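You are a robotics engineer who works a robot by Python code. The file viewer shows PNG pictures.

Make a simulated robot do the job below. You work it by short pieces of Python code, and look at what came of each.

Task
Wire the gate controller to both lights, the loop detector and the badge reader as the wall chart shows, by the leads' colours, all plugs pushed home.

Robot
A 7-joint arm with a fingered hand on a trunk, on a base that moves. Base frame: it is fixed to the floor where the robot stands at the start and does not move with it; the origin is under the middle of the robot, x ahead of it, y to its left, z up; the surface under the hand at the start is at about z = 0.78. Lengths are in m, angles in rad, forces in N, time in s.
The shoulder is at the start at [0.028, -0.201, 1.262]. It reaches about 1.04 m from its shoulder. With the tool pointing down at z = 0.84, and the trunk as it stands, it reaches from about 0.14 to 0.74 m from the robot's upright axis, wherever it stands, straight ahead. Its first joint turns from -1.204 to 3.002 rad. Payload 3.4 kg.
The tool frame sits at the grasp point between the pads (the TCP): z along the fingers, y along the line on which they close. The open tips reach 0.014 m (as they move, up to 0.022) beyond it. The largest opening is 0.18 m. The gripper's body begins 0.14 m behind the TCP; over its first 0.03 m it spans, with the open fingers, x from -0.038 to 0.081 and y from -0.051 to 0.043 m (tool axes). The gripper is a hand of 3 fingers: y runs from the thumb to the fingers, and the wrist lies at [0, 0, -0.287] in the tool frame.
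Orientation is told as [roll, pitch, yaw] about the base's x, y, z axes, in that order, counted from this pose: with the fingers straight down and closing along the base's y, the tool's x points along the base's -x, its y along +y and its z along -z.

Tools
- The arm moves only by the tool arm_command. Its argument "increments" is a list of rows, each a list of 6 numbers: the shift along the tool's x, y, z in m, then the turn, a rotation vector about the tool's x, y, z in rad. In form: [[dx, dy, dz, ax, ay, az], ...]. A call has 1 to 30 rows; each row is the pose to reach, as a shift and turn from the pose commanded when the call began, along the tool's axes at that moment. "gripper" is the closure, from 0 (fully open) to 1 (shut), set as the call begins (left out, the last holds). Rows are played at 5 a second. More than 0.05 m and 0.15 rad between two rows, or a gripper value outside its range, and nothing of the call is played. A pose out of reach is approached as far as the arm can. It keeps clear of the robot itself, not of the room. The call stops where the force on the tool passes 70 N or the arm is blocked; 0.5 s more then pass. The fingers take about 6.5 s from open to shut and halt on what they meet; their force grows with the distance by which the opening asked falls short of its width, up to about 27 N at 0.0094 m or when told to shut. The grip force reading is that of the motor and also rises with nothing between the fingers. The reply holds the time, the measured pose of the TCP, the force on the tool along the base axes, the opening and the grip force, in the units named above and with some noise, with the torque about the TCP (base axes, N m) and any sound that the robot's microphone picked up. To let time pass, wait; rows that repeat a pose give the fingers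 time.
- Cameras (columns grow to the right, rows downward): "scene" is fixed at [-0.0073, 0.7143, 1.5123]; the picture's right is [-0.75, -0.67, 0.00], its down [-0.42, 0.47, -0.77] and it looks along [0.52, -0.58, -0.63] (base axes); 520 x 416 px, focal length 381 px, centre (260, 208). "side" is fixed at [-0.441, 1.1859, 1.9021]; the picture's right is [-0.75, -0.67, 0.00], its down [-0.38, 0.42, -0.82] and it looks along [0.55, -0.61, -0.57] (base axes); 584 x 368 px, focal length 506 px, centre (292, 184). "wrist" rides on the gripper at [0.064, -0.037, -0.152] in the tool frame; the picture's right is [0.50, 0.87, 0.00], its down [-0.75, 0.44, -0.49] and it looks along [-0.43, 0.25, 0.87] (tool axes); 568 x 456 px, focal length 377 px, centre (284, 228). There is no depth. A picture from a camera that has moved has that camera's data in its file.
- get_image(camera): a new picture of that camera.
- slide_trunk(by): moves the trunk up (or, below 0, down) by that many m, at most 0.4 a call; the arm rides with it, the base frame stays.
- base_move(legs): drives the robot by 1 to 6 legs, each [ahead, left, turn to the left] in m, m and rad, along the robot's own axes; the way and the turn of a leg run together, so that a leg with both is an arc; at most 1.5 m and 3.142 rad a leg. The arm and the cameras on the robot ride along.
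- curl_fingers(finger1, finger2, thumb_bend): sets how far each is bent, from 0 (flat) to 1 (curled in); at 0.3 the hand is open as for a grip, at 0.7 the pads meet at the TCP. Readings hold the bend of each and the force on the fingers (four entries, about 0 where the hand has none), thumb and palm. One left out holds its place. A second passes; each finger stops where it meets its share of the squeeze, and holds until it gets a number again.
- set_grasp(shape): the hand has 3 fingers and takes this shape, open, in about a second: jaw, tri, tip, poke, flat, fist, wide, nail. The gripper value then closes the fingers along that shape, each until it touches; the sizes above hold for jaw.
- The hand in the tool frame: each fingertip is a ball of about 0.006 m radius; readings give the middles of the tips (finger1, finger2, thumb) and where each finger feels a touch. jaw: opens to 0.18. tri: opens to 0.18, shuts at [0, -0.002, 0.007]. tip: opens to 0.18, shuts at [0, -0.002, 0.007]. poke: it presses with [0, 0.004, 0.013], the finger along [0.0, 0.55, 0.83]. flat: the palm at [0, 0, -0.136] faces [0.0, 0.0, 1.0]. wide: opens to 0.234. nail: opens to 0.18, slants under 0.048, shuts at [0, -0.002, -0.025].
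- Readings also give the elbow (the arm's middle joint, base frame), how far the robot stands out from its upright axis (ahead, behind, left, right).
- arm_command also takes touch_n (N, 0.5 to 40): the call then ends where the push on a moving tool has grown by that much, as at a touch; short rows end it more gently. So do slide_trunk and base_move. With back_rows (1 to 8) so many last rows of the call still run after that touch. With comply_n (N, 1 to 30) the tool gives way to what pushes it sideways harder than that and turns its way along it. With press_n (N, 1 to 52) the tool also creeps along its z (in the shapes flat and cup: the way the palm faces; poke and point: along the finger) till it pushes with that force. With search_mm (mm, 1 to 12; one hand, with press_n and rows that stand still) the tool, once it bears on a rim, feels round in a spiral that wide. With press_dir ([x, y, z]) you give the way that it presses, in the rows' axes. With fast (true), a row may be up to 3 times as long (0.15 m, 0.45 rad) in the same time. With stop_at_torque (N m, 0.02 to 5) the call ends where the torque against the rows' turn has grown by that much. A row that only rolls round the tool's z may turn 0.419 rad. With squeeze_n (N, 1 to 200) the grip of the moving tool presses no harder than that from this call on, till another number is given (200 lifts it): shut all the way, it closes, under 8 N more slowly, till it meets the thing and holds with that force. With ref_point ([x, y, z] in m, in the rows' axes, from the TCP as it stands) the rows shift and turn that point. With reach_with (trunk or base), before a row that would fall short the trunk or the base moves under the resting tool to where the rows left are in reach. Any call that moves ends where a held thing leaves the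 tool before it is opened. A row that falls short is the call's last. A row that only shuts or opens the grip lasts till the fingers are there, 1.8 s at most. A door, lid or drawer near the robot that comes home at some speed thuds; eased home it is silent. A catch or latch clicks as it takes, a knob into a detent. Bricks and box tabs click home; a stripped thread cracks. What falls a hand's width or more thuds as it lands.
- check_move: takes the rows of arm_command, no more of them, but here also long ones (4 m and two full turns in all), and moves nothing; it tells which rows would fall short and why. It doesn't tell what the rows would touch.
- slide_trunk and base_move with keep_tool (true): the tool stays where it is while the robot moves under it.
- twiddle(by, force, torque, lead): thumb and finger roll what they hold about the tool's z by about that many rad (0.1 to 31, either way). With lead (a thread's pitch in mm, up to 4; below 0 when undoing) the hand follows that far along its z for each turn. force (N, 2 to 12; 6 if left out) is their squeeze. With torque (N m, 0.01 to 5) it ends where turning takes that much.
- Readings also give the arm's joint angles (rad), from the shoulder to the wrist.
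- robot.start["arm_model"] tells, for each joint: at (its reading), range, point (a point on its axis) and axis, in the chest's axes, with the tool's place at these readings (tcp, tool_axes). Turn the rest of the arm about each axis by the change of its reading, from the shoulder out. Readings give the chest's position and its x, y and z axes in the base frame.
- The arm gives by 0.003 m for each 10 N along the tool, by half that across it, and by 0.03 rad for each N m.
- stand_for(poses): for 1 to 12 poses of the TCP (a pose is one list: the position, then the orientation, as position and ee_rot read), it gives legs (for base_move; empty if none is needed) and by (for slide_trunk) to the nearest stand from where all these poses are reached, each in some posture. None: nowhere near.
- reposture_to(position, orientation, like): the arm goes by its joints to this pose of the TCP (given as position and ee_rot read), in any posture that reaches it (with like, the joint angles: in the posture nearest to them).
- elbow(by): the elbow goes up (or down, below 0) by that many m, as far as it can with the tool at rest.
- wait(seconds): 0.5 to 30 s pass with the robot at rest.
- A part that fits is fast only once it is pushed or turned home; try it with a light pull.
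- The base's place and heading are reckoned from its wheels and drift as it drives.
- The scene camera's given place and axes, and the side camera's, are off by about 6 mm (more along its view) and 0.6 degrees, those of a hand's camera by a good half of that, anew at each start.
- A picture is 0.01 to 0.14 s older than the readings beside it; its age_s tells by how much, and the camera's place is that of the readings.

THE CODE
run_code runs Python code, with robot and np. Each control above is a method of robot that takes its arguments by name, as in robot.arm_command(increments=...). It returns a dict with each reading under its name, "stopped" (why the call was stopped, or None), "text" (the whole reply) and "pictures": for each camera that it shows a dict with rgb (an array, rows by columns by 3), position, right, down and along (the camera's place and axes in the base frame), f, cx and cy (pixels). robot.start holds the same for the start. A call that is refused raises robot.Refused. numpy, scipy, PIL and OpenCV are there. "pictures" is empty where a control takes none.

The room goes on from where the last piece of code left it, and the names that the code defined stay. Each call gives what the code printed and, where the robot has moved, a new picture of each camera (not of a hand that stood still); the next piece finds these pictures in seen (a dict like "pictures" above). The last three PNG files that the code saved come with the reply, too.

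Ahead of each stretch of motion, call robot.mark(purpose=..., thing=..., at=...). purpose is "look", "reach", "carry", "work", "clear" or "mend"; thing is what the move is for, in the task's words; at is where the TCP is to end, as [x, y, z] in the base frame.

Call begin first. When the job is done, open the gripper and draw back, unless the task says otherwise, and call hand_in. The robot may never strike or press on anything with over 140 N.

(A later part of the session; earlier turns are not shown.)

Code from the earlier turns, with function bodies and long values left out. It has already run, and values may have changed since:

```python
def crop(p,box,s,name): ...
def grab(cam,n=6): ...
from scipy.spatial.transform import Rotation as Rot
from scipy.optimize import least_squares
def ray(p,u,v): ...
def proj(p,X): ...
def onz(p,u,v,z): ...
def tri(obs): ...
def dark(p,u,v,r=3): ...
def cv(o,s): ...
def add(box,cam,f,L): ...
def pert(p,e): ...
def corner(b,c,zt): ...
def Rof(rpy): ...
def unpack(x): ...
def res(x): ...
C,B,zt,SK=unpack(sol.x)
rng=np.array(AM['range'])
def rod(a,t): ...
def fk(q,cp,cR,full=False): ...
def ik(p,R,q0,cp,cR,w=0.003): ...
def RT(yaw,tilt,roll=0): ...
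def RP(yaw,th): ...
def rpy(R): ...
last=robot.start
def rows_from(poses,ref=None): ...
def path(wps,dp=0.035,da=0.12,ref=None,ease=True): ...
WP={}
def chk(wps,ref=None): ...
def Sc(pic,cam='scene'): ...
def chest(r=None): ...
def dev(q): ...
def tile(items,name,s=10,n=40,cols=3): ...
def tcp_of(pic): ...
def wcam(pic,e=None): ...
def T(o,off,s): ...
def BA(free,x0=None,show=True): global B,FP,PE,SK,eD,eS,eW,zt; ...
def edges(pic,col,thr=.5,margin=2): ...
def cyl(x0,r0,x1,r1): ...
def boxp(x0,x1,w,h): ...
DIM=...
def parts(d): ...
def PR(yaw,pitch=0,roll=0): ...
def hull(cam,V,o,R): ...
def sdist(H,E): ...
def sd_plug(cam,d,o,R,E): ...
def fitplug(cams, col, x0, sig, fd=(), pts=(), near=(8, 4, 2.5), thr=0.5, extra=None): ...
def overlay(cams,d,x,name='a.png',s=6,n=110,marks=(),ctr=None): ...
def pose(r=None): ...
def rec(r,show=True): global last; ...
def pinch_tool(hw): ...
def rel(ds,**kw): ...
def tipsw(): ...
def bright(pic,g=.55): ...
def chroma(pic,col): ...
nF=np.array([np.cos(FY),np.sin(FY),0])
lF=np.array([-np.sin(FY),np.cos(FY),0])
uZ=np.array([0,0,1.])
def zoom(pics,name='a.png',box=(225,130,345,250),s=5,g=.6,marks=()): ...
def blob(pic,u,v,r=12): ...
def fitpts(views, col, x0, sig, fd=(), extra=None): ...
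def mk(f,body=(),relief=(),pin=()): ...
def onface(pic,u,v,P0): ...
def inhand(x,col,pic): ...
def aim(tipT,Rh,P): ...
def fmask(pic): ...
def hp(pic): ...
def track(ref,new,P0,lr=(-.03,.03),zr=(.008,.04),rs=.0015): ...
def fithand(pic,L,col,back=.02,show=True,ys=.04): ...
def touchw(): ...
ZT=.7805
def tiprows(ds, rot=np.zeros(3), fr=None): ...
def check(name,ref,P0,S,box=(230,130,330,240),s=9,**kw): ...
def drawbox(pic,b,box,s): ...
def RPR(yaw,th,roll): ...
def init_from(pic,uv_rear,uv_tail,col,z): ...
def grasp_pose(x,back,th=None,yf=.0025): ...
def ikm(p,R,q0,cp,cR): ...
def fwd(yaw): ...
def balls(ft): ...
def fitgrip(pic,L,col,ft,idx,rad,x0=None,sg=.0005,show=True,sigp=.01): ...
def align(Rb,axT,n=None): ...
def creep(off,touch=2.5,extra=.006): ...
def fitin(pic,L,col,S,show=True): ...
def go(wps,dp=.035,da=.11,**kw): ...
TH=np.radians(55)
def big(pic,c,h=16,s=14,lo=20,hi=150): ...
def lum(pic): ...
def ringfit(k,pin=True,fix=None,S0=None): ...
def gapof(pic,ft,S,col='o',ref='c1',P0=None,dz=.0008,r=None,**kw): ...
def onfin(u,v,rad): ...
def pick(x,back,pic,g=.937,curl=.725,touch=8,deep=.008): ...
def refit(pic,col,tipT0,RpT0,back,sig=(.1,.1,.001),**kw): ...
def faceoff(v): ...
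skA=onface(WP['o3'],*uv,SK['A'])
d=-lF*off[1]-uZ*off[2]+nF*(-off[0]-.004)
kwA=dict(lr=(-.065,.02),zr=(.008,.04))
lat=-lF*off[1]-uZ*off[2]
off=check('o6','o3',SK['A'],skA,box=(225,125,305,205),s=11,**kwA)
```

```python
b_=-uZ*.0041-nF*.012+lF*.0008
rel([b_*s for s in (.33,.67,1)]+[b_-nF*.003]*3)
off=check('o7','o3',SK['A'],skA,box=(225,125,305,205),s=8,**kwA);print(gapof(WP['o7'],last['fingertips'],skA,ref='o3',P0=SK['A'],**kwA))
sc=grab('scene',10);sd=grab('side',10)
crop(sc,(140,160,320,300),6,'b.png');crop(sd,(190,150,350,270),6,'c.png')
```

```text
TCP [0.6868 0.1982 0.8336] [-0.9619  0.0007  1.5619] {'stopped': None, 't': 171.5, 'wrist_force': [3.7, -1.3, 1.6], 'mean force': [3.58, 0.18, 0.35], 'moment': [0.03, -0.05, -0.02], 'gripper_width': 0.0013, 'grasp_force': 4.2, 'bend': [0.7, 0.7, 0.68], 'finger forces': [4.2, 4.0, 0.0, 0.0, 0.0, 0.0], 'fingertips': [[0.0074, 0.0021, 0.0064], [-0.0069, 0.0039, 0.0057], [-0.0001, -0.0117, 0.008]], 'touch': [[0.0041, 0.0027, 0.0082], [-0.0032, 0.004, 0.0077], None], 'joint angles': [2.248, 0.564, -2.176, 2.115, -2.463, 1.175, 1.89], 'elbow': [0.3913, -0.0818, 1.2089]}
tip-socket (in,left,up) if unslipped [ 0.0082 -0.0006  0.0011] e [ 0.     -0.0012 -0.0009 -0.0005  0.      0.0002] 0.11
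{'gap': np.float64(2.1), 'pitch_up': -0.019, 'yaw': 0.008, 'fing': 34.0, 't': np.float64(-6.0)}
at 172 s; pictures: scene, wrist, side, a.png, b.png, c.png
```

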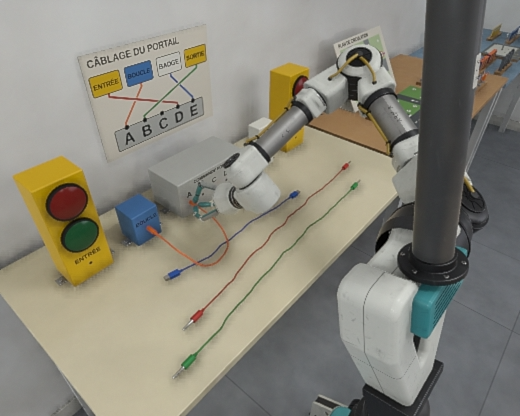

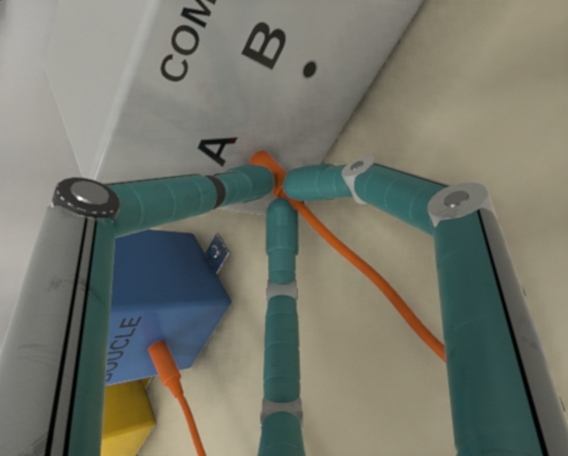

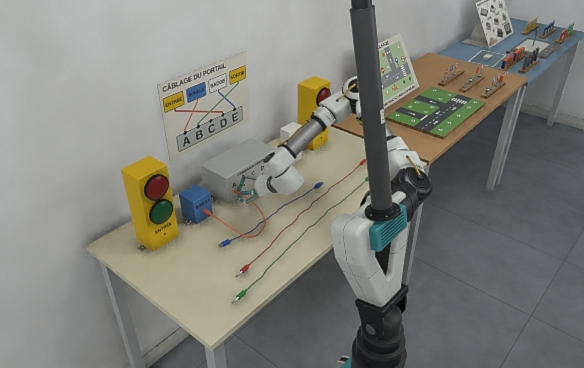

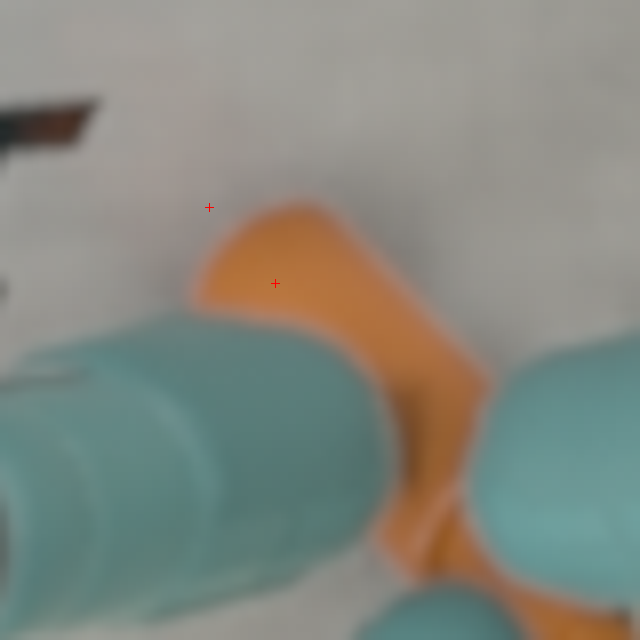

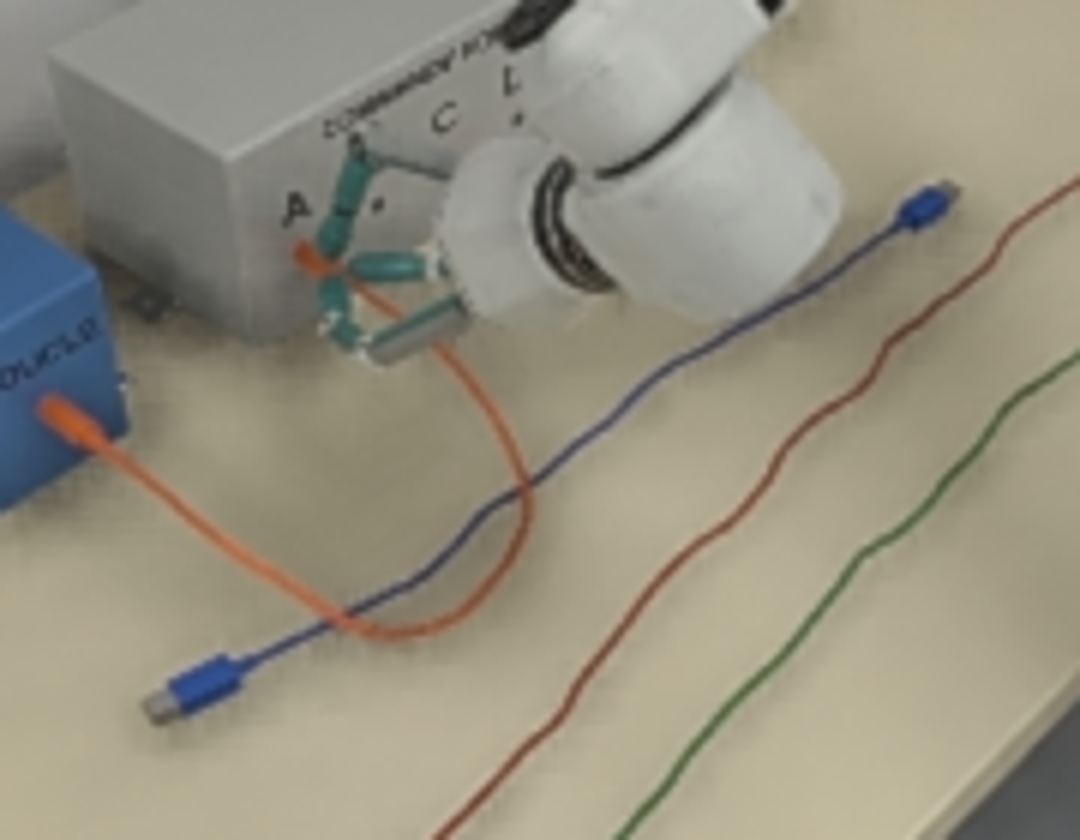

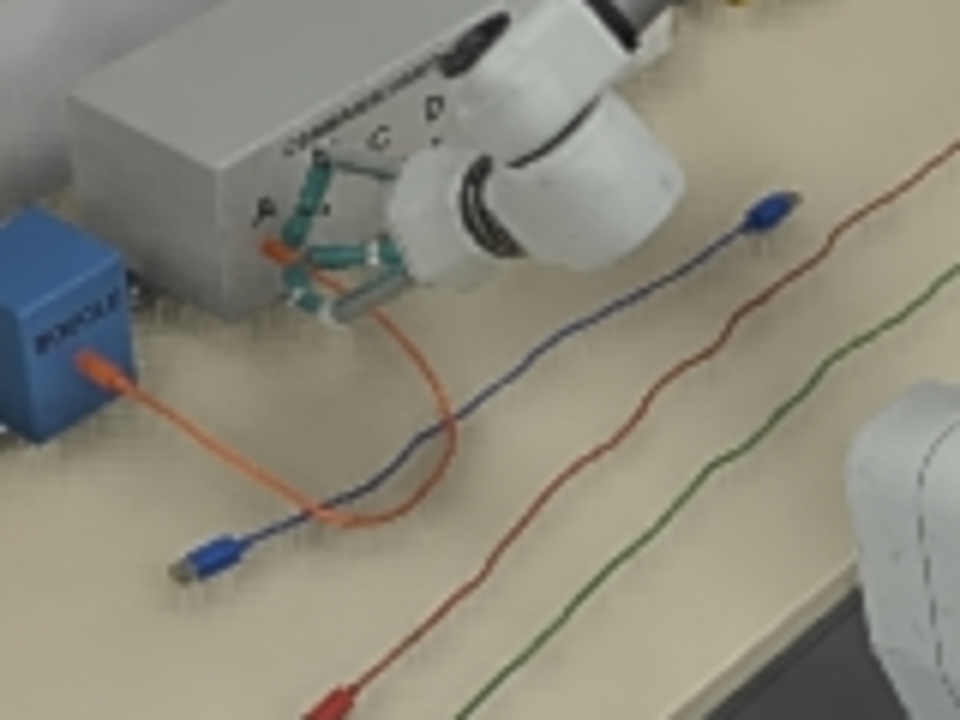

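```python
z=ZT+.005
a=onz(Sc(sc),140+922/6,160+208/6,z);b=onz(Sc(sc),140+860/6,160+255/6,ZT+.004);print(a,np.arctan2(*(a-b)[1::-1]))
yw=-1.5;x0=np.r_[a+.0125*np.array([np.cos(yw),np.sin(yw),0]),yw,0,0]
xb,_=fitplug([Sc(sc),Sc(sd,'side')],'b',x0,[.005,.005,.0003,.2,.01,.001],near=(3,2,1.5))
overlay([Sc(sc),Sc(sd,'side')],DIM['b'],xb,s=14,n=40)
a=onz(Sc(sc),140+207/6,160+685/6,z);xl,dl=fitplug([Sc(sc),Sc(sd,'side')],'b',np.r_[a+[0,.0125,0],1.57,0,0],[.005,.005,.0003,.2,.01,.001],fd=('L','w','h'),near=(3,2,1.5))
overlay([Sc(sc),Sc(sd,'side')],dl,xl,s=14,n=40,name='b.png')
pg,Rg=grasp_pose(xb,.029);print(pg,rpy(Rg))
p,R=pose()
W=[(p+uZ*.03-nF*.02,R),(np.array([.61,.08,.87]),RP(-.7,TH)),(pg-Rg[:,2]*.012+uZ*.025,Rg),(pg,Rg)]
W2=[(np.array([.58,-.19,.81]),RP(-1.2,TH)),(np.array([.64,-.275,.83]),RP(-.6,TH)),(np.array([.66,-.15,.83]),RP(0,TH))]
chk(W);chk(W+W2)
cp,cR=chest();q=np.array(last['joint angles']);print(rng.T)
for w in path(W+W2,dp=.06,da=.2):
    q,e=ik(*w,q,cp,cR);print(w[0],np.round(q,2),round(e,4))
```

```text
[ 0.5477 -0.0746  0.7855] -1.5698574323832437
fit [ 0.5474 -0.087   0.7855 -1.5109  0.0002 -0.    ] bias -0.3 {} n [28, 22] rms 0.22 sd [0.0008 0.0008 0.0003 0.0408 0.0099 0.001 ]
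fit [0.5703 0.4009 0.7855 1.398  0.0012 0.    ] bias -0.16 {'L': np.float64(0.0252), 'w': np.float64(0.0146), 'h': np.float64(0.0082)} n [48, 30] rms 0.23 sd [0.0006 0.0005 0.0003 0.0269 0.0099 0.001 ]
[ 0.5451 -0.0542  0.7973] [-0.9599  0.      0.0599]
4 every row is in reach
fingertips at the last pose, as now bent (base frame): [[0.536, -0.06, 0.792], [0.55, -0.058, 0.791], [0.543, -0.069, 0.802]]
7 every row is in reach
fingertips at the last pose, as now bent (base frame): [[0.662, -0.158, 0.825], [0.661, -0.144, 0.824], [0.671, -0.151, 0.835]]
[[-1.1519 -0.4014 -2.5656  0.0349 -2.8623 -2.0071 -3.002 ]
 [ 2.9671  2.5656  2.5656  2.5133  2.8623  2.0071  3.002 ]]
[0.6703 0.198  0.8609] [ 2.31  0.6  -2.16  2.17 -2.41  1.18  1.87] 0.0
[0.6498 0.1856 0.8667] [ 2.31  0.54 -2.13  2.19 -2.33  1.37  1.99] 0.0
[0.6346 0.1511 0.8688] [ 2.3   0.52 -2.12  2.18 -2.25  1.51  2.1 ] 0.0
[0.6213 0.1089 0.8698] [ 2.3   0.53 -2.13  2.16 -2.18  1.62  2.19] 0.0
[0.6066 0.0736 0.8699] [ 2.28  0.54 -2.13  2.11 -2.11  1.71  2.27] 0.0
[0.5877 0.0417 0.8669] [ 2.26  0.54 -2.14  2.06 -2.03  1.8   2.36] 0.0
[0.5678 0.0101 0.8596] [ 2.23  0.57 -2.16  2.01 -1.97  1.87  2.45] 0.0
[ 0.5517 -0.0189  0.8476] [ 2.19  0.59 -2.17  1.93 -1.91  1.92  2.53] 0.0
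[ 0.5445 -0.0428  0.8308] [ 2.14  0.6  -2.18  1.81 -1.86  1.95  2.59] 0.0
[ 0.5466 -0.0651  0.7977] [ 2.1   0.64 -2.23  1.82 -1.93  1.89  2.59] 0.0
[ 0.5596 -0.124   0.8025] [ 2.19  0.78 -2.31  1.91 -2.08  1.78  2.43] 0.0
[ 0.5775 -0.1839  0.8091] [ 2.3   0.94 -2.41  1.94 -2.23  1.65  2.24] 0.0
[ 0.5963 -0.2216  0.8161] [ 2.42  1.09 -2.5   1.99 -2.38  1.48  2.03] 0.0
[ 0.6183 -0.2547  0.8243] [ 2.52  1.3  -2.52  1.98 -2.49  1.3   1.73] 0.0
[ 0.6362 -0.2736  0.8296] [ 2.6   1.48 -2.51  1.94 -2.51  1.09  1.4 ] 0.0
[ 0.6463 -0.2687  0.83  ] [ 2.61  1.62 -2.46  1.91 -2.44  0.91  1.09] 0.0
[ 0.6544 -0.2376  0.83  ] [ 2.6   1.67 -2.43  1.89 -2.3   0.76  0.83] 0.0
[ 0.6593 -0.184   0.83  ] [ 2.57  1.66 -2.44  1.9  -2.16  0.65  0.63] 0.0
[ 0.66 -0.15  0.83] [ 2.56  1.64 -2.45  1.92 -2.1   0.6   0.55] 0.0
at 172 s; pictures: scene, wrist, side, a.png, b.png
```

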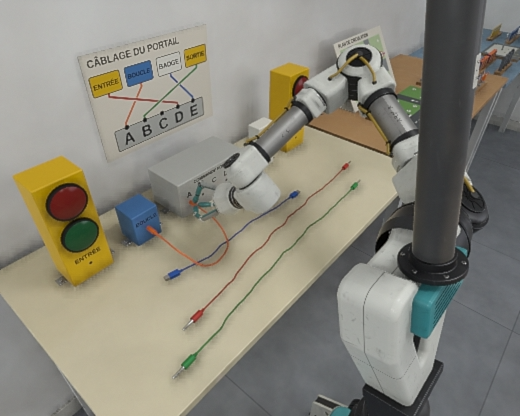

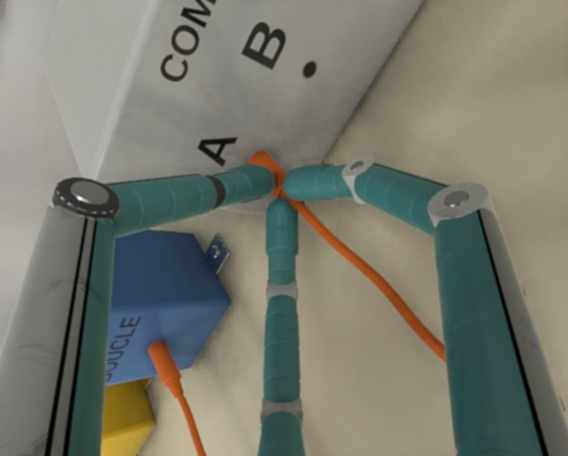

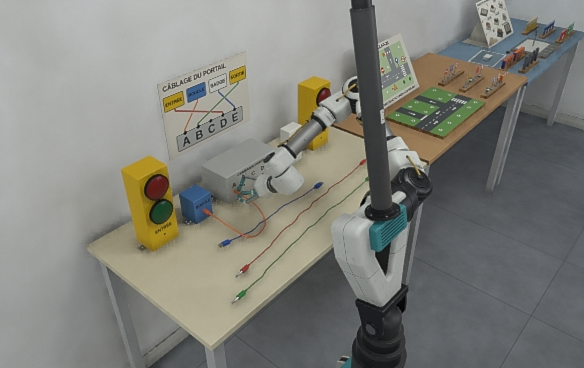

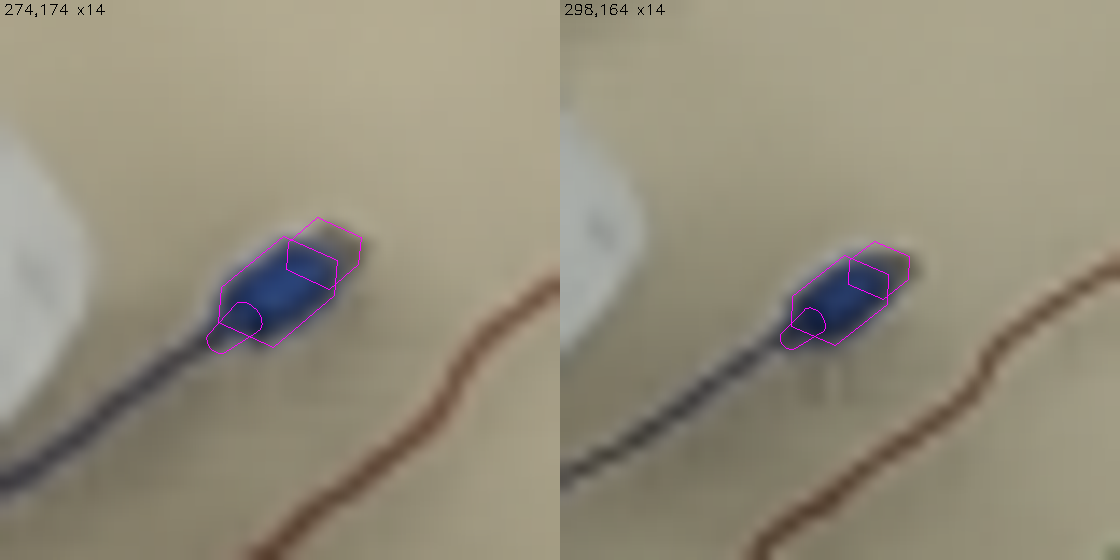

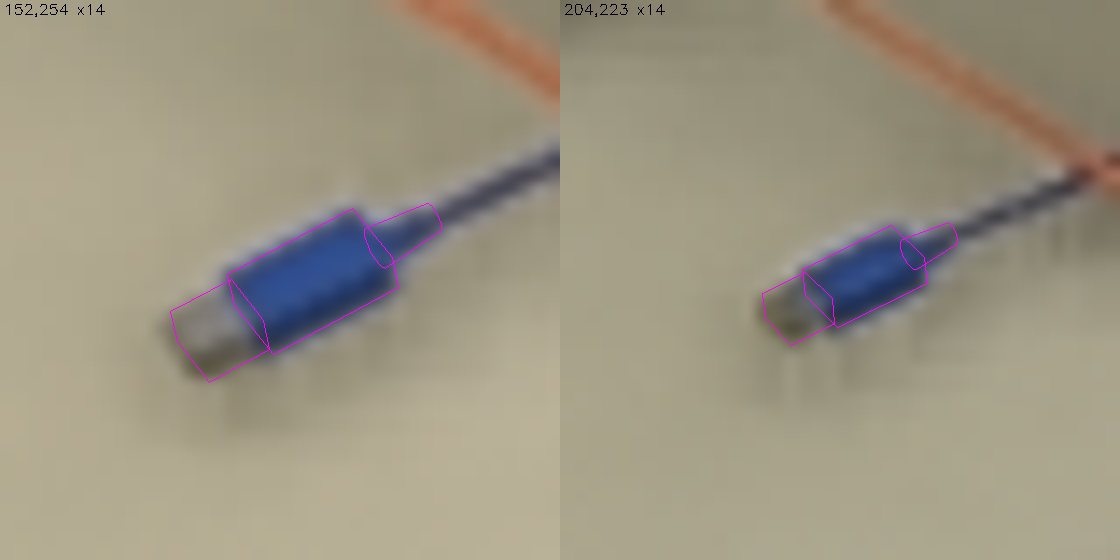

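```python
p,R=pose()
robot.mark(purpose='clear',thing='orange plug in socket A',at=[float(a) for a in p+uZ*.03-nF*.02])
rel([[0,0,0],uZ*.008-nF*.003,uZ*.03-nF*.02],gripper=.885)
robot.mark(purpose='reach',thing='blue lead, right plug',at=[float(a) for a in pg])
go([(np.array([.61,.08,.87]),RP(-.7,TH)),(pg-Rg[:,2]*.012+uZ*.025,Rg),(pg+uZ*.007,Rg)])
WP['b1']=grab('wrist',20)
x,_=fitplug([wcam(WP['b1'])],'b',xb,[.005,.005,.0005,.2,.01,.001])
overlay([wcam(WP['b1'])],DIM['b'],x,s=7,n=130);zoom([WP['b1']],'b.png',box=(225,115,335,225),s=9,g=.5)
```

```text
TCP [0.6631 0.196  0.8612] [-0.9568  0.0037  1.5613] {'stopped': None, 't': 172.9, 'wrist_force': [-0.2, -0.1, -0.1], 'moment': [0.02, -0.01, 0.0], 'gripper_width': 0.0195, 'grasp_force': 0.1, 'bend': [0.65, 0.65, 0.66], 'finger forces': [0.0, 0.1, 0.0, 0.0, 0.0, 0.0], 'fingertips': [[0.0149, 0.0098, 0.0085], [-0.0146, 0.0084, 0.0073], [0.0005, -0.0155, 0.0083]], 'joint angles': [2.3, 0.586, -2.159, 2.18, -2.405, 1.203, 1.88], 'elbow': [0.3787, -0.0894, 1.2332]}
TCP [ 0.5465 -0.0531  0.8047] [-0.9573 -0.0002  0.0609] {'stopped': None, 't': 176.6, 'wrist_force': [0.7, -0.1, 0.2], 'moment': [-0.02, -0.02, 0.04], 'gripper_width': 0.0195, 'grasp_force': 0.0, 'bend': [0.65, 0.65, 0.66], 'finger forces': [0.0, 0.0, 0.0, 0.0, 0.0, 0.0], 'fingertips': [[0.015, 0.0097, 0.0067], [-0.014, 0.0087, 0.0063], [0.0005, -0.0155, 0.0083]], 'joint angles': [2.082, 0.599, -2.183, 1.78, -1.894, 1.934, 2.604], 'elbow': [0.4047, -0.0957, 1.1572]}
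fit [ 0.548  -0.0887  0.7856 -1.5987  0.0301  0.0001] bias -0.05 {} n [157] rms 0.76 sd [0.0002 0.0004 0.0004 0.0055 0.0085 0.001 ]
at 177 s; pictures: scene, wrist, side, a.png, b.png
```

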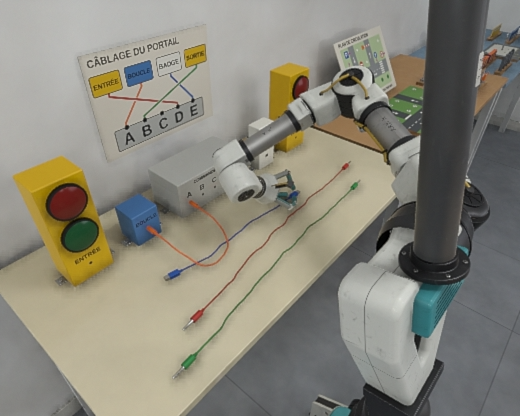

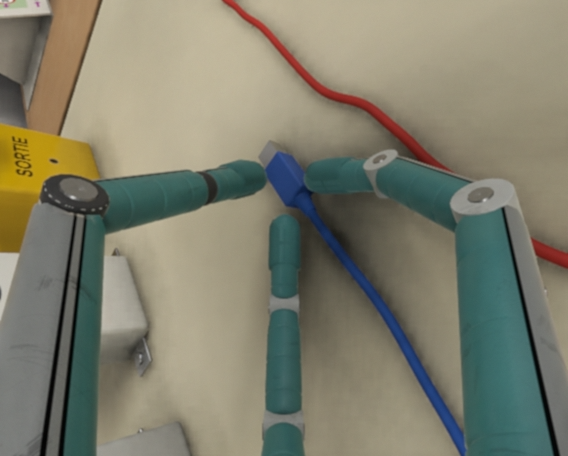

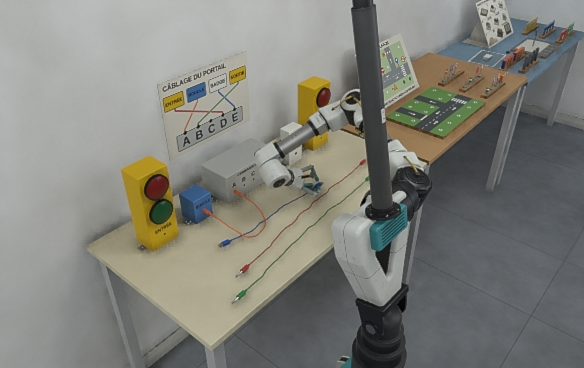

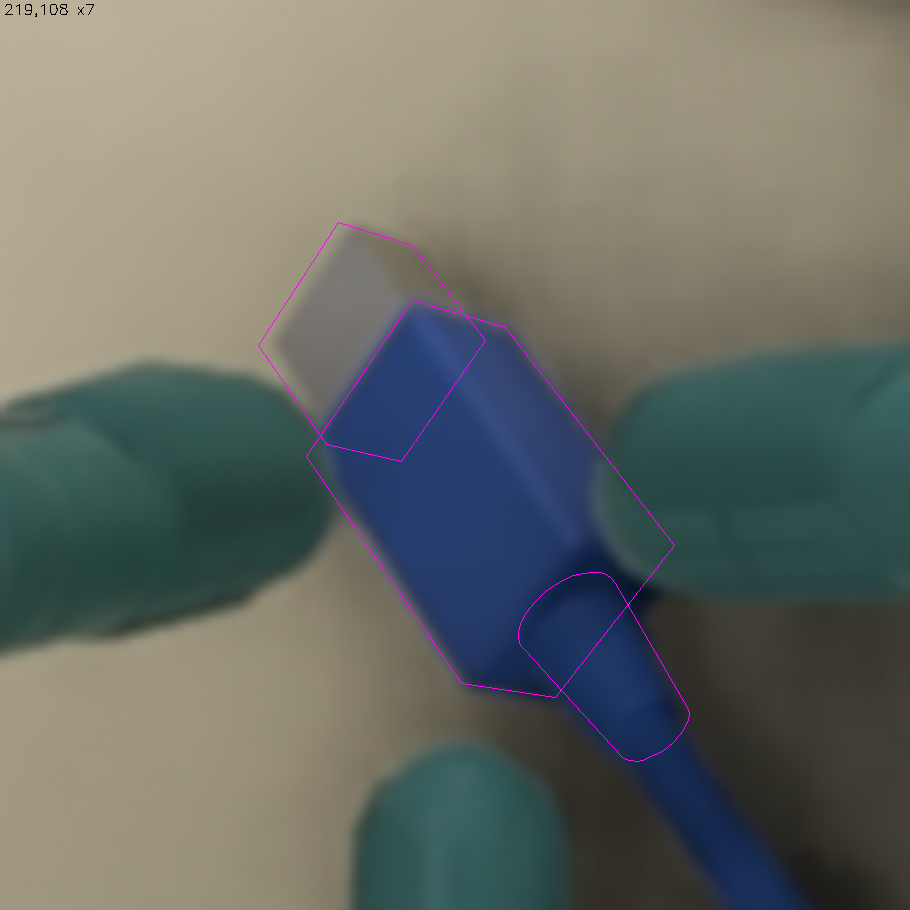

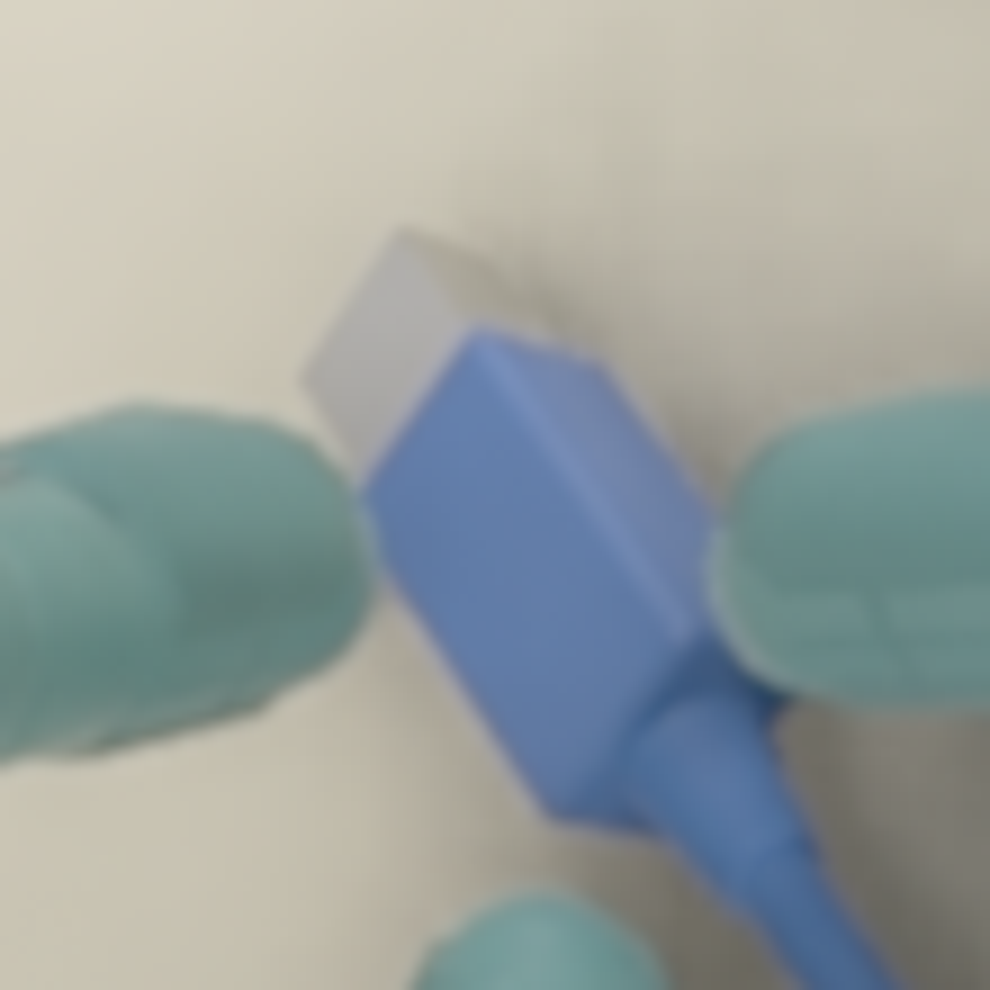

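```python
def corner(d,name):
    pt,fr,sd_,tb=name  # b/n, f/r, l/r, t/b
    w,h=(d['w'],d['h']) if pt=='b' else (d['pw'],d['ph'])
    return np.array([{'bf':0,'br':-d['L'],'nf':d['pl'],'nr':0}[pt+fr],w/2*(1 if sd_=='l' else -1),h/2*(1 if tb=='t' else -1)])
def fitbox(pic,C,L,x0,sig,fd=(),extra=None):
    c=wcam(pic);x0=np.array(x0,float);x=np.r_[x0,[DIM['b'][k] for k in fd]];dd=lambda x:{**DIM['b'],**dict(zip(fd,x[6:]))};L=np.array(L,float).reshape(-1,3)
    def f(x):
        R=PR(*x[3:6]);d=dd(x);r=[(proj(c,x[:3]+R@corner(d,k))-uv)*.7 for k,uv in C.items()]
        for i,V in enumerate(parts(d)):
            E=L[L[:,0]==i,1:]
            if len(E):r.append(sdist(hull(c,V,x[:3],R),E))
        return np.concatenate(r)
    g=lambda x:np.r_[f(x)/.35,(x[:6]-x0)/sig,(x[6:]-[DIM['b'][k] for k in fd])/.003,extra(x[:3],PR(*x[3:6]),dd(x)) if extra else []]
    s=least_squares(g,x,x_scale=np.r_[[.001]*3,[.03]*3,[.001]*len(fd)],loss='soft_l1',f_scale=2);x=s.x
    print('fit',x[:6],{k:round(float(v),4) for k,v in zip(fd,x[6:])},'rms',round(np.sqrt(np.mean(f(x)**2)),2),'sd',np.sqrt(np.diag(np.linalg.inv(s.jac.T@s.jac)))[:6])
    return x[:6],dd(x)
f=T((225,115),(0,0),9)
C={k:np.array(f(*v)) for k,v in dict(bfrt=(476,326),bflt=(360,497),brrt=(694,648),brlt=(548,817),bfrb=(604,364),nfrt=(401,226),nflt=(298,379)).items()}
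L=mk(f,body=[(420,408),(540,344),(650,428),(700,495),(420,610),(480,705),(600,826),(640,833),(785,702)],relief=[(665,842),(705,885),(745,922),(772,735),(790,790),(815,850)],pin=[(350,300),(330,432),(450,243),(480,255)])
xb1,db=fitbox(WP['b1'],C,L,np.r_[x[:4],0,0],[.005,.005,.005,.2,.002,.002],fd=('L','w','h','pl','pw','sl','s0','s1'),extra=lambda o,R,d:[(o[2]-d['h']/2-ZT+.0003)/.0002])
overlay([wcam(WP['b1'])],db,xb1,s=8,n=120)
# size of hole E
pic=WP['o1'];zoom([pic],'b.png',box=(108,133,140,165),s=24,g=1)
```

```text
fit [ 0.5474 -0.0889  0.7853 -1.6229  0.0002 -0.0001] {'L': 0.0265, 'w': 0.0135, 'h': 0.0101, 'pl': 0.0109, 'pw': 0.0116, 'sl': 0.0119, 's0': 0.0047, 's1': 0.0024} rms 0.27 sd [0.0001 0.0003 0.0002 0.0036 0.002  0.002 ]
at 177 s; pictures: a.png, b.png
```

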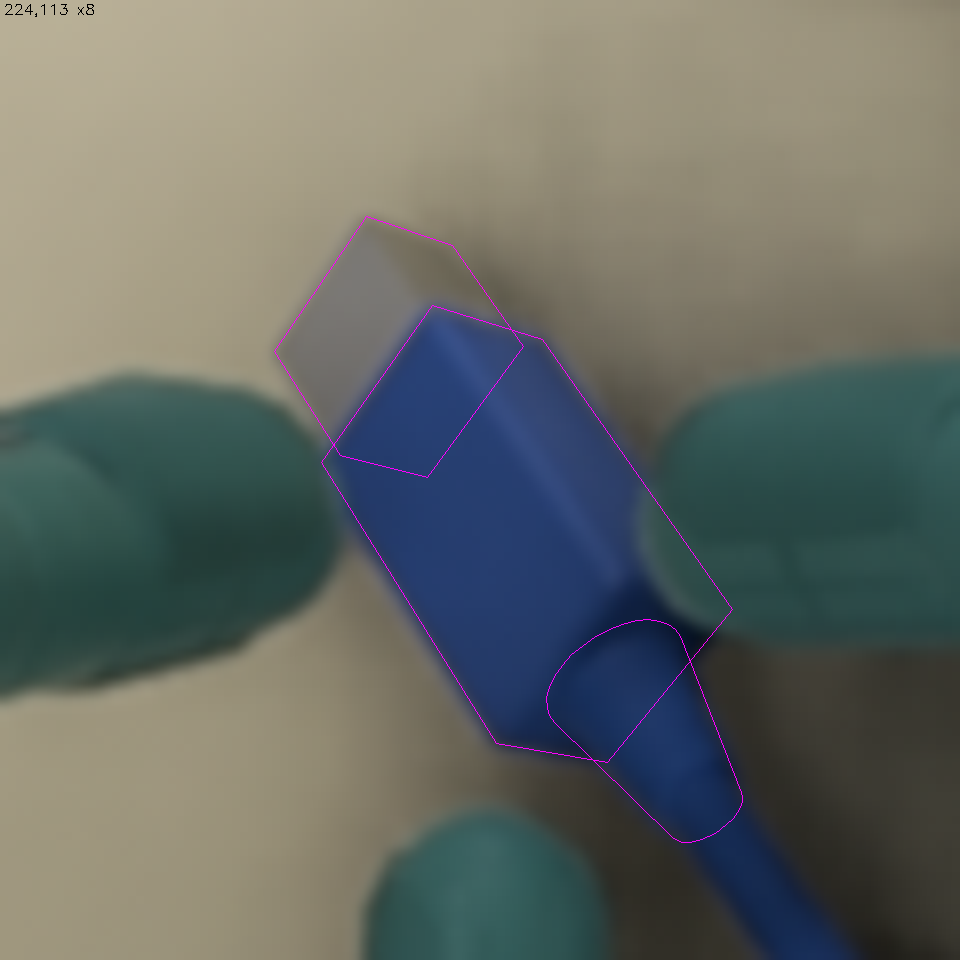

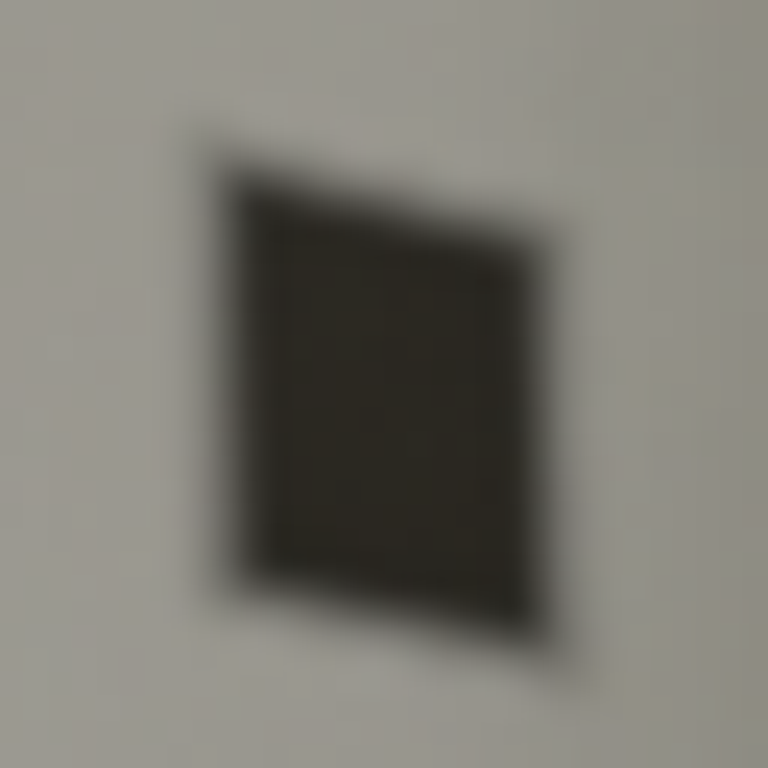

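```python
DIM['b']={k:float(v) for k,v in db.items()}
f=T((108,133),(0,0),24);Hs=np.array([faceoff(onface(WP['o1'],*f(*uv),SK['E'])-SK['E']) for uv in [(207,145),(545,228),(562,675),(218,597)]]);print(Hs)
def pick(x,back,pic,g=.937,curl=.725,touch=8,deep=.008):
    pg,Rg=grasp_pose(x,back);p,R=tcp_of(pic);d=pg-p;w=Rot.from_matrix(Rg@R.T).as_rotvec();w=np.array([0,0,w[2]]);n=int(np.ceil((-d[2]+deep)/.0015));k=max(1,min(3,int(max(np.linalg.norm(d[:2])/.002,abs(w[2])/.03))))
    c=robot.check_move(increments=rows_from([(pg-uZ*.006,Rg)]))['text'];assert c.startswith('every row'),c
    rel([np.r_[d[:2]*min(1,(i+1)/k),-(i+1)*.0015,w*min(1,(i+1)/k)] for i in range(n)],touch_n=touch,gripper=g)
    assert last['stopped'],'no touch';print(tipsw(),touchw())
    if max(np.array(tipsw())[:2,2])>ZT+.009: raise RuntimeError('stopped high')
    rec(robot.curl_fingers(finger1=curl,finger2=curl));print(tipsw(),touchw())
pick(xb1,.0305,WP['b1'])
WP['b2']=grab('wrist',20)
zoom([WP['b2']],box=(225,115,335,225),s=9,g=.5)
```

```text
[[ 0.     -0.0061  0.0054]
 [ 0.     -0.0061 -0.0041]
 [-0.      0.0077 -0.0042]
 [-0.      0.0075  0.0053]]
TCP [ 0.5505 -0.0553  0.7947] [-0.9644 -0.0037 -0.0509] {'stopped': "stopped in row 11: the force on the tool changed by as much as was asked; the commanded pose now lies on the row's line, as far along as the tool got", 't': 179.6, 'wrist_force': [0.5, -0.7, 8.1], 'moment': [-0.04, -0.01, 0.02], 'gripper_width': 0.0119, 'grasp_force': 0.1, 'bend': [0.68, 0.68, 0.67], 'finger forces': [4.1, 4.2, 0.0, 0.0, 0.1, 0.0], 'fingertips': [[0.01, 0.0043, 0.0064], [-0.0094, 0.005, 0.0064], [-0.0006, -0.0123, 0.0071]], 'touch': [[0.017, 0.0133, 0.007], [-0.0172, 0.013, 0.007], None], 'joint angles': [2.032, 0.574, -2.169, 1.672, -1.859, 1.953, 2.637], 'elbow': [0.4119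, -0.0846, 1.1432], 'stopped in row 11': "the force on the tool changed by as much as was asked; the commanded pose now lies on the row's line, as far along as the tool got"}
[[ 0.5404 -0.0576  0.7875]
 [ 0.5598 -0.0581  0.787 ]
 [ 0.5504 -0.0681  0.8008]] [array([ 0.5336, -0.0526,  0.7797]), array([ 0.5678, -0.0545,  0.7801]), None]
TCP [ 0.5505 -0.0551  0.7916] [-0.9616 -0.0029 -0.0497] {'stopped': None, 't': 180.6, 'wrist_force': [0.8, 1.2, 0.2], 'mean force': [0.07, -0.18, 2.11], 'moment': [0.0, -0.01, 0.02], 'gripper_width': 0.0007, 'grasp_force': 6.0, 'bend': [0.7, 0.7, 0.67], 'finger forces': [6.2, 6.3, 0.0, 0.0, 0.0, 0.0], 'fingertips': [[0.0072, 0.002, 0.0057], [-0.0076, 0.0021, 0.006], [0.0007, -0.0131, 0.007]], 'touch': [[0.0026, 0.0023, 0.0075], [-0.0041, 0.0019, 0.0074], None], 'joint angles': [2.032, 0.574, -2.169, 1.674, -1.859, 1.951, 2.639], 'elbow': [0.4109, -0.0868, 1.1421]}
[[ 0.5432 -0.0582  0.7866]
 [ 0.5579 -0.0592  0.7864]
 [ 0.5491 -0.0682  0.7983]] [array([ 0.5477, -0.0598,  0.7854]), array([ 0.5544, -0.0602,  0.7858]), None]
at 181 s; pictures: scene, wrist, side, a.png
```

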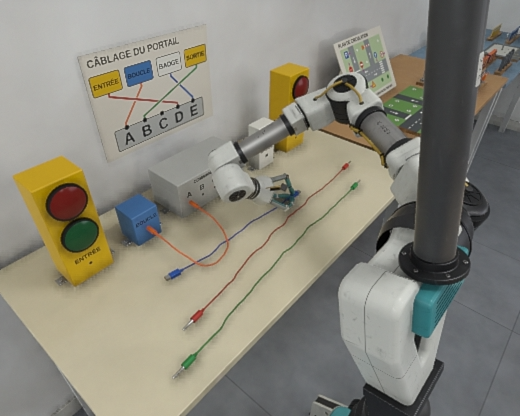

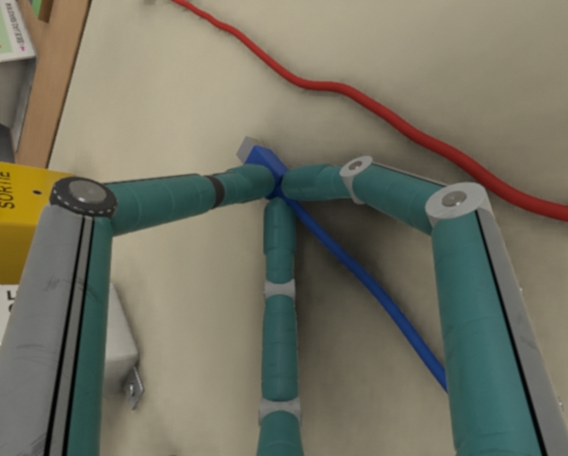

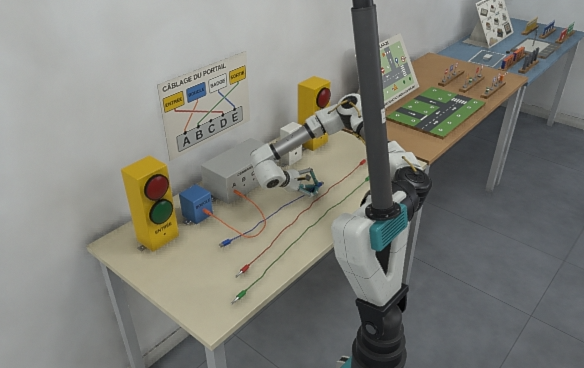

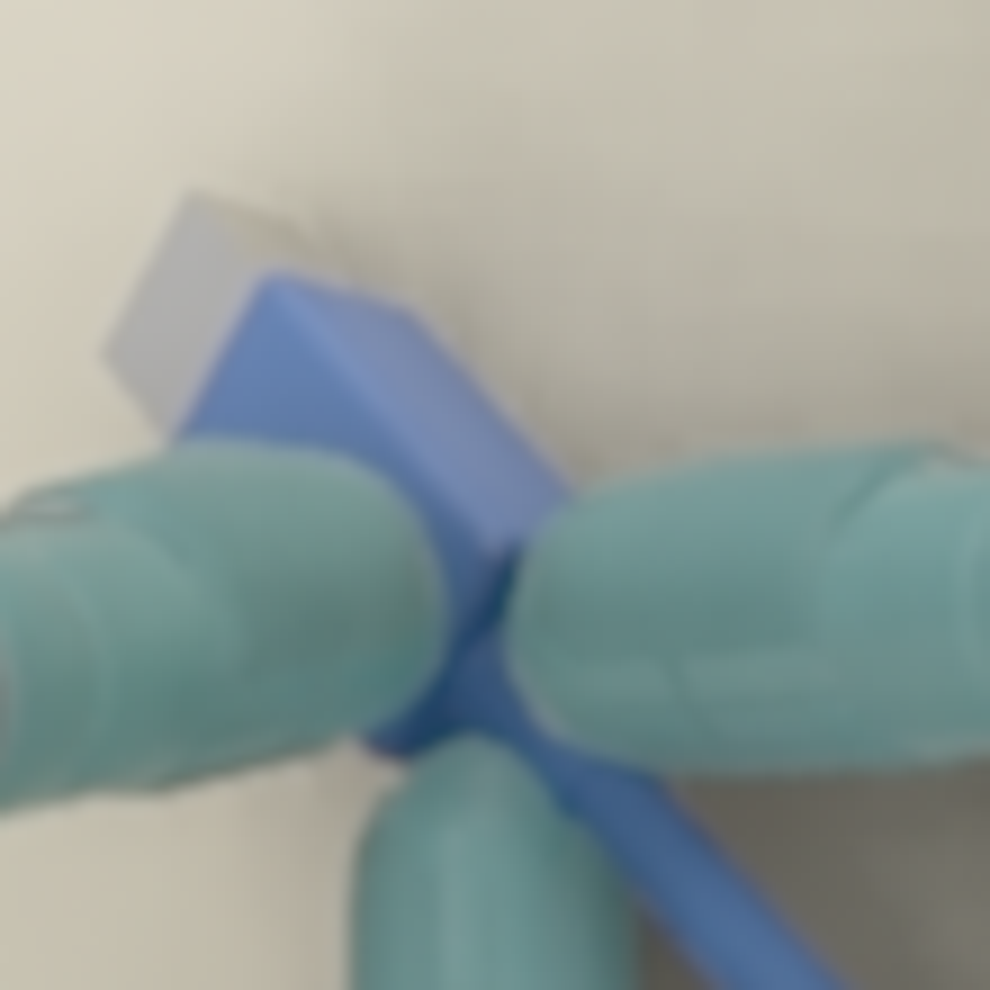

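```python
f=T((225,115),(0,0),9)
C={k:np.array(f(*v)) for k,v in dict(bfrt=(273,271),brrt=(500,554),brlt=(372,752),bfrb=(411,308),nfrt=(192,189),nflt=(99,357)).items()}
L=mk(f,body=[(225,355),(182,432),(340,287),(480,390),(560,482),(405,757)],relief=[(565,805),(655,778)],pin=[(146,272),(135,402),(245,203),(285,218)])
xb2,_=fitbox(WP['b2'],C,L,xb1,[.005,.005,.005,.2,.02,.1],extra=lambda o,R,d:[(o[2]-d['h']/2-ZT+.0003)/.0003])
overlay([wcam(WP['b2'])],DIM['b'],xb2,s=8,n=120)
tipT,RpT=inhand(xb2,'b',WP['b2']);print(tipT);p,R=pose();print([PR(*xb2[3:]).T@(p+R@a-xb2[:3]) for a in balls(last['fingertips'])])
cp,cR=chest()
seq=[('BAD',(.68,-.152,.83),0),('bL',(.56,.11,.795),1.5),('E',(.68,0,.83),0),('rR',(.51,-.31,.797),-1.57),('D',(.67,.048,.83),0),('gR',(.427,-.225,.797),-1.57),('SOR0',(.65,-.322,.83),0),('SOR',(.69,-.322,.83),0)]
for sh in (-.1,-.15,-.2):
    print('shift',sh);q=np.array(last['joint angles']);cur=(p+[0,sh,0],R)
    for n,P,yw in seq:
        nx=(np.array(P),RP(yw,TH));em=0
        for w in path([nx],dp=.06,da=.2,ref=cur):
            q,e=ik(*w,q,cp+[0,sh,0],cR);em=max(em,e)
        cur=nx;print(' ',n,np.round(q,2),round(em,4))
```

```text
fit [ 0.5489 -0.0929  0.7852 -1.6209 -0.0077 -0.0084] {} rms 0.4 sd [0.0001 0.0004 0.0003 0.005  0.0073 0.0142]
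[-0.0003 -0.0226  0.0437]
[array([-0.034 , -0.0088, -0.    ]), array([-0.0338,  0.0087, -0.0001]), array([-0.0231, -0.0011,  0.0137])]
shift -0.1
  BAD [ 2.53  1.29 -2.52  2.06 -2.45  0.68  1.25] 0.0
  bL [ 1.8   1.14 -2.05  1.79 -0.52  0.72 -1.6 ] 0.0003
  E [ 1.88  1.05 -1.77  2.18 -2.55  1.13  1.41] 0.0004
  rR [ 2.    1.07 -2.05  1.88 -2.24  1.96  2.32] 0.0
  D [ 2.13  0.83 -2.07  2.2  -2.54  1.17  1.7 ] 0.0
  gR [ 2.16  0.87 -2.32  2.13 -1.95  1.96  2.76] 0.0
  SOR0 [ 2.45  1.74 -2.34  1.76 -1.8   0.53  0.13] 0.0001
  SOR [ 2.42  1.58 -2.39  1.65 -1.73  0.43  0.17] 0.0
shift -0.15
  BAD [ 2.5   1.11 -2.52  2.13 -2.55  0.77  1.52] 0.0
  bL [ 1.68  1.07 -1.9   1.8  -0.65  0.67 -1.44] 0.0004
  E [ 1.75  0.93 -1.62  2.18 -2.58  1.28  1.42] 0.0004
  rR [ 2.05  0.92 -2.14  1.88 -2.1   1.96  2.47] 0.0
  D [ 2.19  0.63 -2.12  2.17 -2.5   1.21  1.85] 0.0
  gR [ 2.12  0.72 -2.29  2.11 -1.83  1.96  2.89] 0.0
  SOR0 [ 2.5   1.7  -2.37  1.89 -2.02  0.58  0.41] 0.0001
  SOR [ 2.46  1.54 -2.41  1.78 -2.    0.49  0.5 ] 0.0
shift -0.2
  BAD [ 2.48  0.92 -2.51  2.17 -2.59  0.86  1.76] 0.0
  bL [ 1.59  0.98 -1.77  1.8  -0.8   0.63 -1.26] 0.0006
  E [ 1.67  0.8  -1.52  2.15 -2.6   1.4   1.43] 0.0003
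  rR [ 2.07  0.79 -2.18  1.87 -1.98  1.96  2.59] 0.0001
  D [ 2.2   0.46 -2.12  2.11 -2.45  1.25  1.95] 0.0
  gR [ 2.09  0.59 -2.24  2.06 -1.73  1.96  2.95] 0.0061
  SOR0 [ 2.57  1.62 -2.46  2.   -2.21  0.65  0.7 ] 0.0001
  SOR [ 2.51  1.45 -2.47  1.9  -2.21  0.55  0.83] 0.0
at 181 s; pictures: a.png
```

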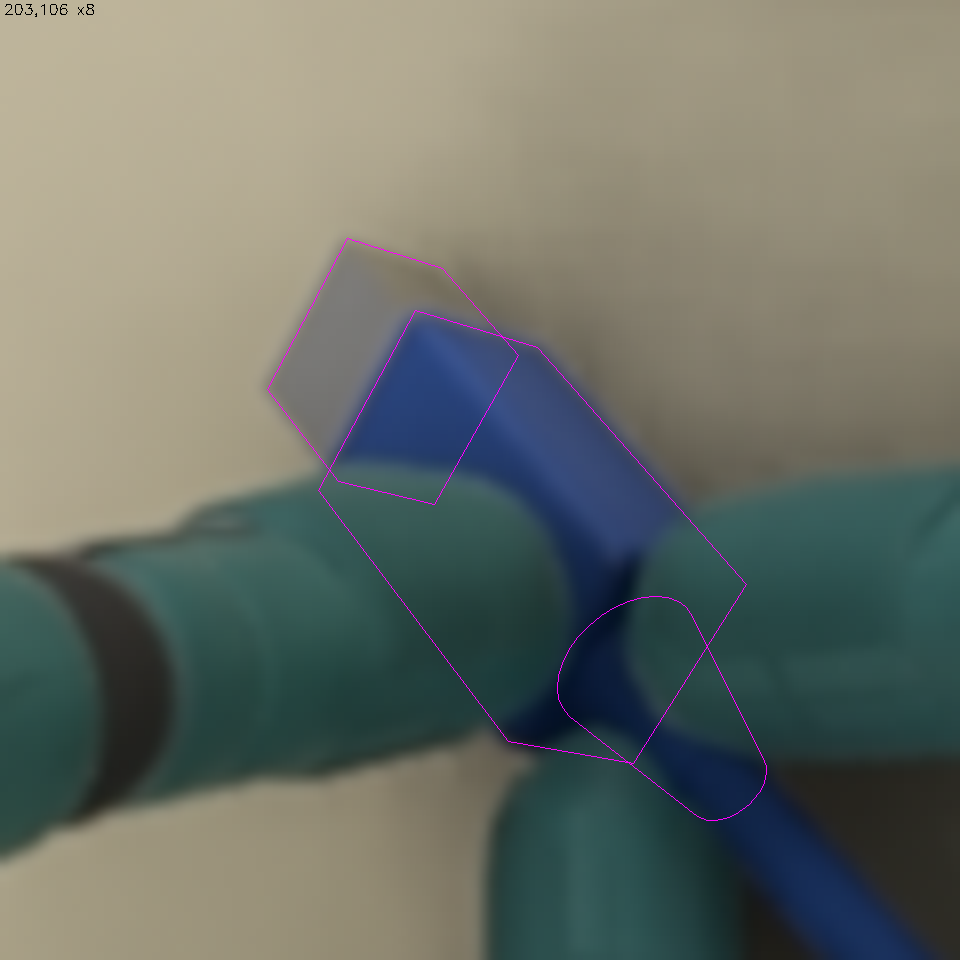

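```python
robot.mark(purpose='carry',thing='blue plug, to the badge reader, drawing its lead out from under the orange one',at=[.668,-.152,.83])
rel([uZ*.004,uZ*.012,uZ*.02])
assert not last['stopped']
rec(robot.base_move(legs=[[0,-.15,0]]));print(last['robot x, y, heading'])
sc=grab('scene',6);crop(sc,(140,140,360,300),5,'b.png')
```

```text
TCP [ 0.5503 -0.0538  0.8118] [-0.9613 -0.0038 -0.0483] {'stopped': None, 't': 181.6, 'wrist_force': [-0.7, 0.0, -0.3], 'moment': [-0.03, 0.03, -0.02], 'gripper_width': 0.0012, 'grasp_force': 6.1, 'bend': [0.7, 0.7, 0.67], 'finger forces': [6.3, 6.2, 0.0, 0.1, 0.1, 0.0], 'fingertips': [[0.0068, 0.0019, 0.007], [-0.0076, 0.0021, 0.006], [0.0007, -0.0131, 0.007]], 'touch': [[0.0046, 0.0015, 0.0082], [-0.0038, 0.002, 0.0083], None], 'joint angles': [2.065, 0.585, -2.157, 1.688, -1.847, 1.974, 2.62], 'elbow': [0.4065, -0.0912, 1.1543]}
TCP [ 0.5499 -0.1982  0.8137] [-0.9667 -0.0036 -0.0465] {'stopped': None, 't': 183.1, 'wrist_force': [0.4, -0.2, -0.6], 'moment': [0.0, 0.03, 0.03], 'gripper_width': 0.0012, 'grasp_force': 6.4, 'bend': [0.7, 0.7, 0.67], 'finger forces': [6.3, 6.2, 0.0, 0.0, 0.0, 0.0], 'fingertips': [[0.0068, 0.0019, 0.007], [-0.0076, 0.0021, 0.006], [0.0007, -0.0131, 0.007]], 'touch': [[0.0039, 0.0026, 0.0082], [-0.0035, 0.0025, 0.0083], None], 'joint angles': [2.065, 0.574, -2.155, 1.686, -1.841, 1.983, 2.623], 'elbow': [0.4099, -0.2307, 1.1557]}
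[-0.0021, 0.1531, -0.0]
at 184 s; pictures: scene, wrist, side, b.png
```

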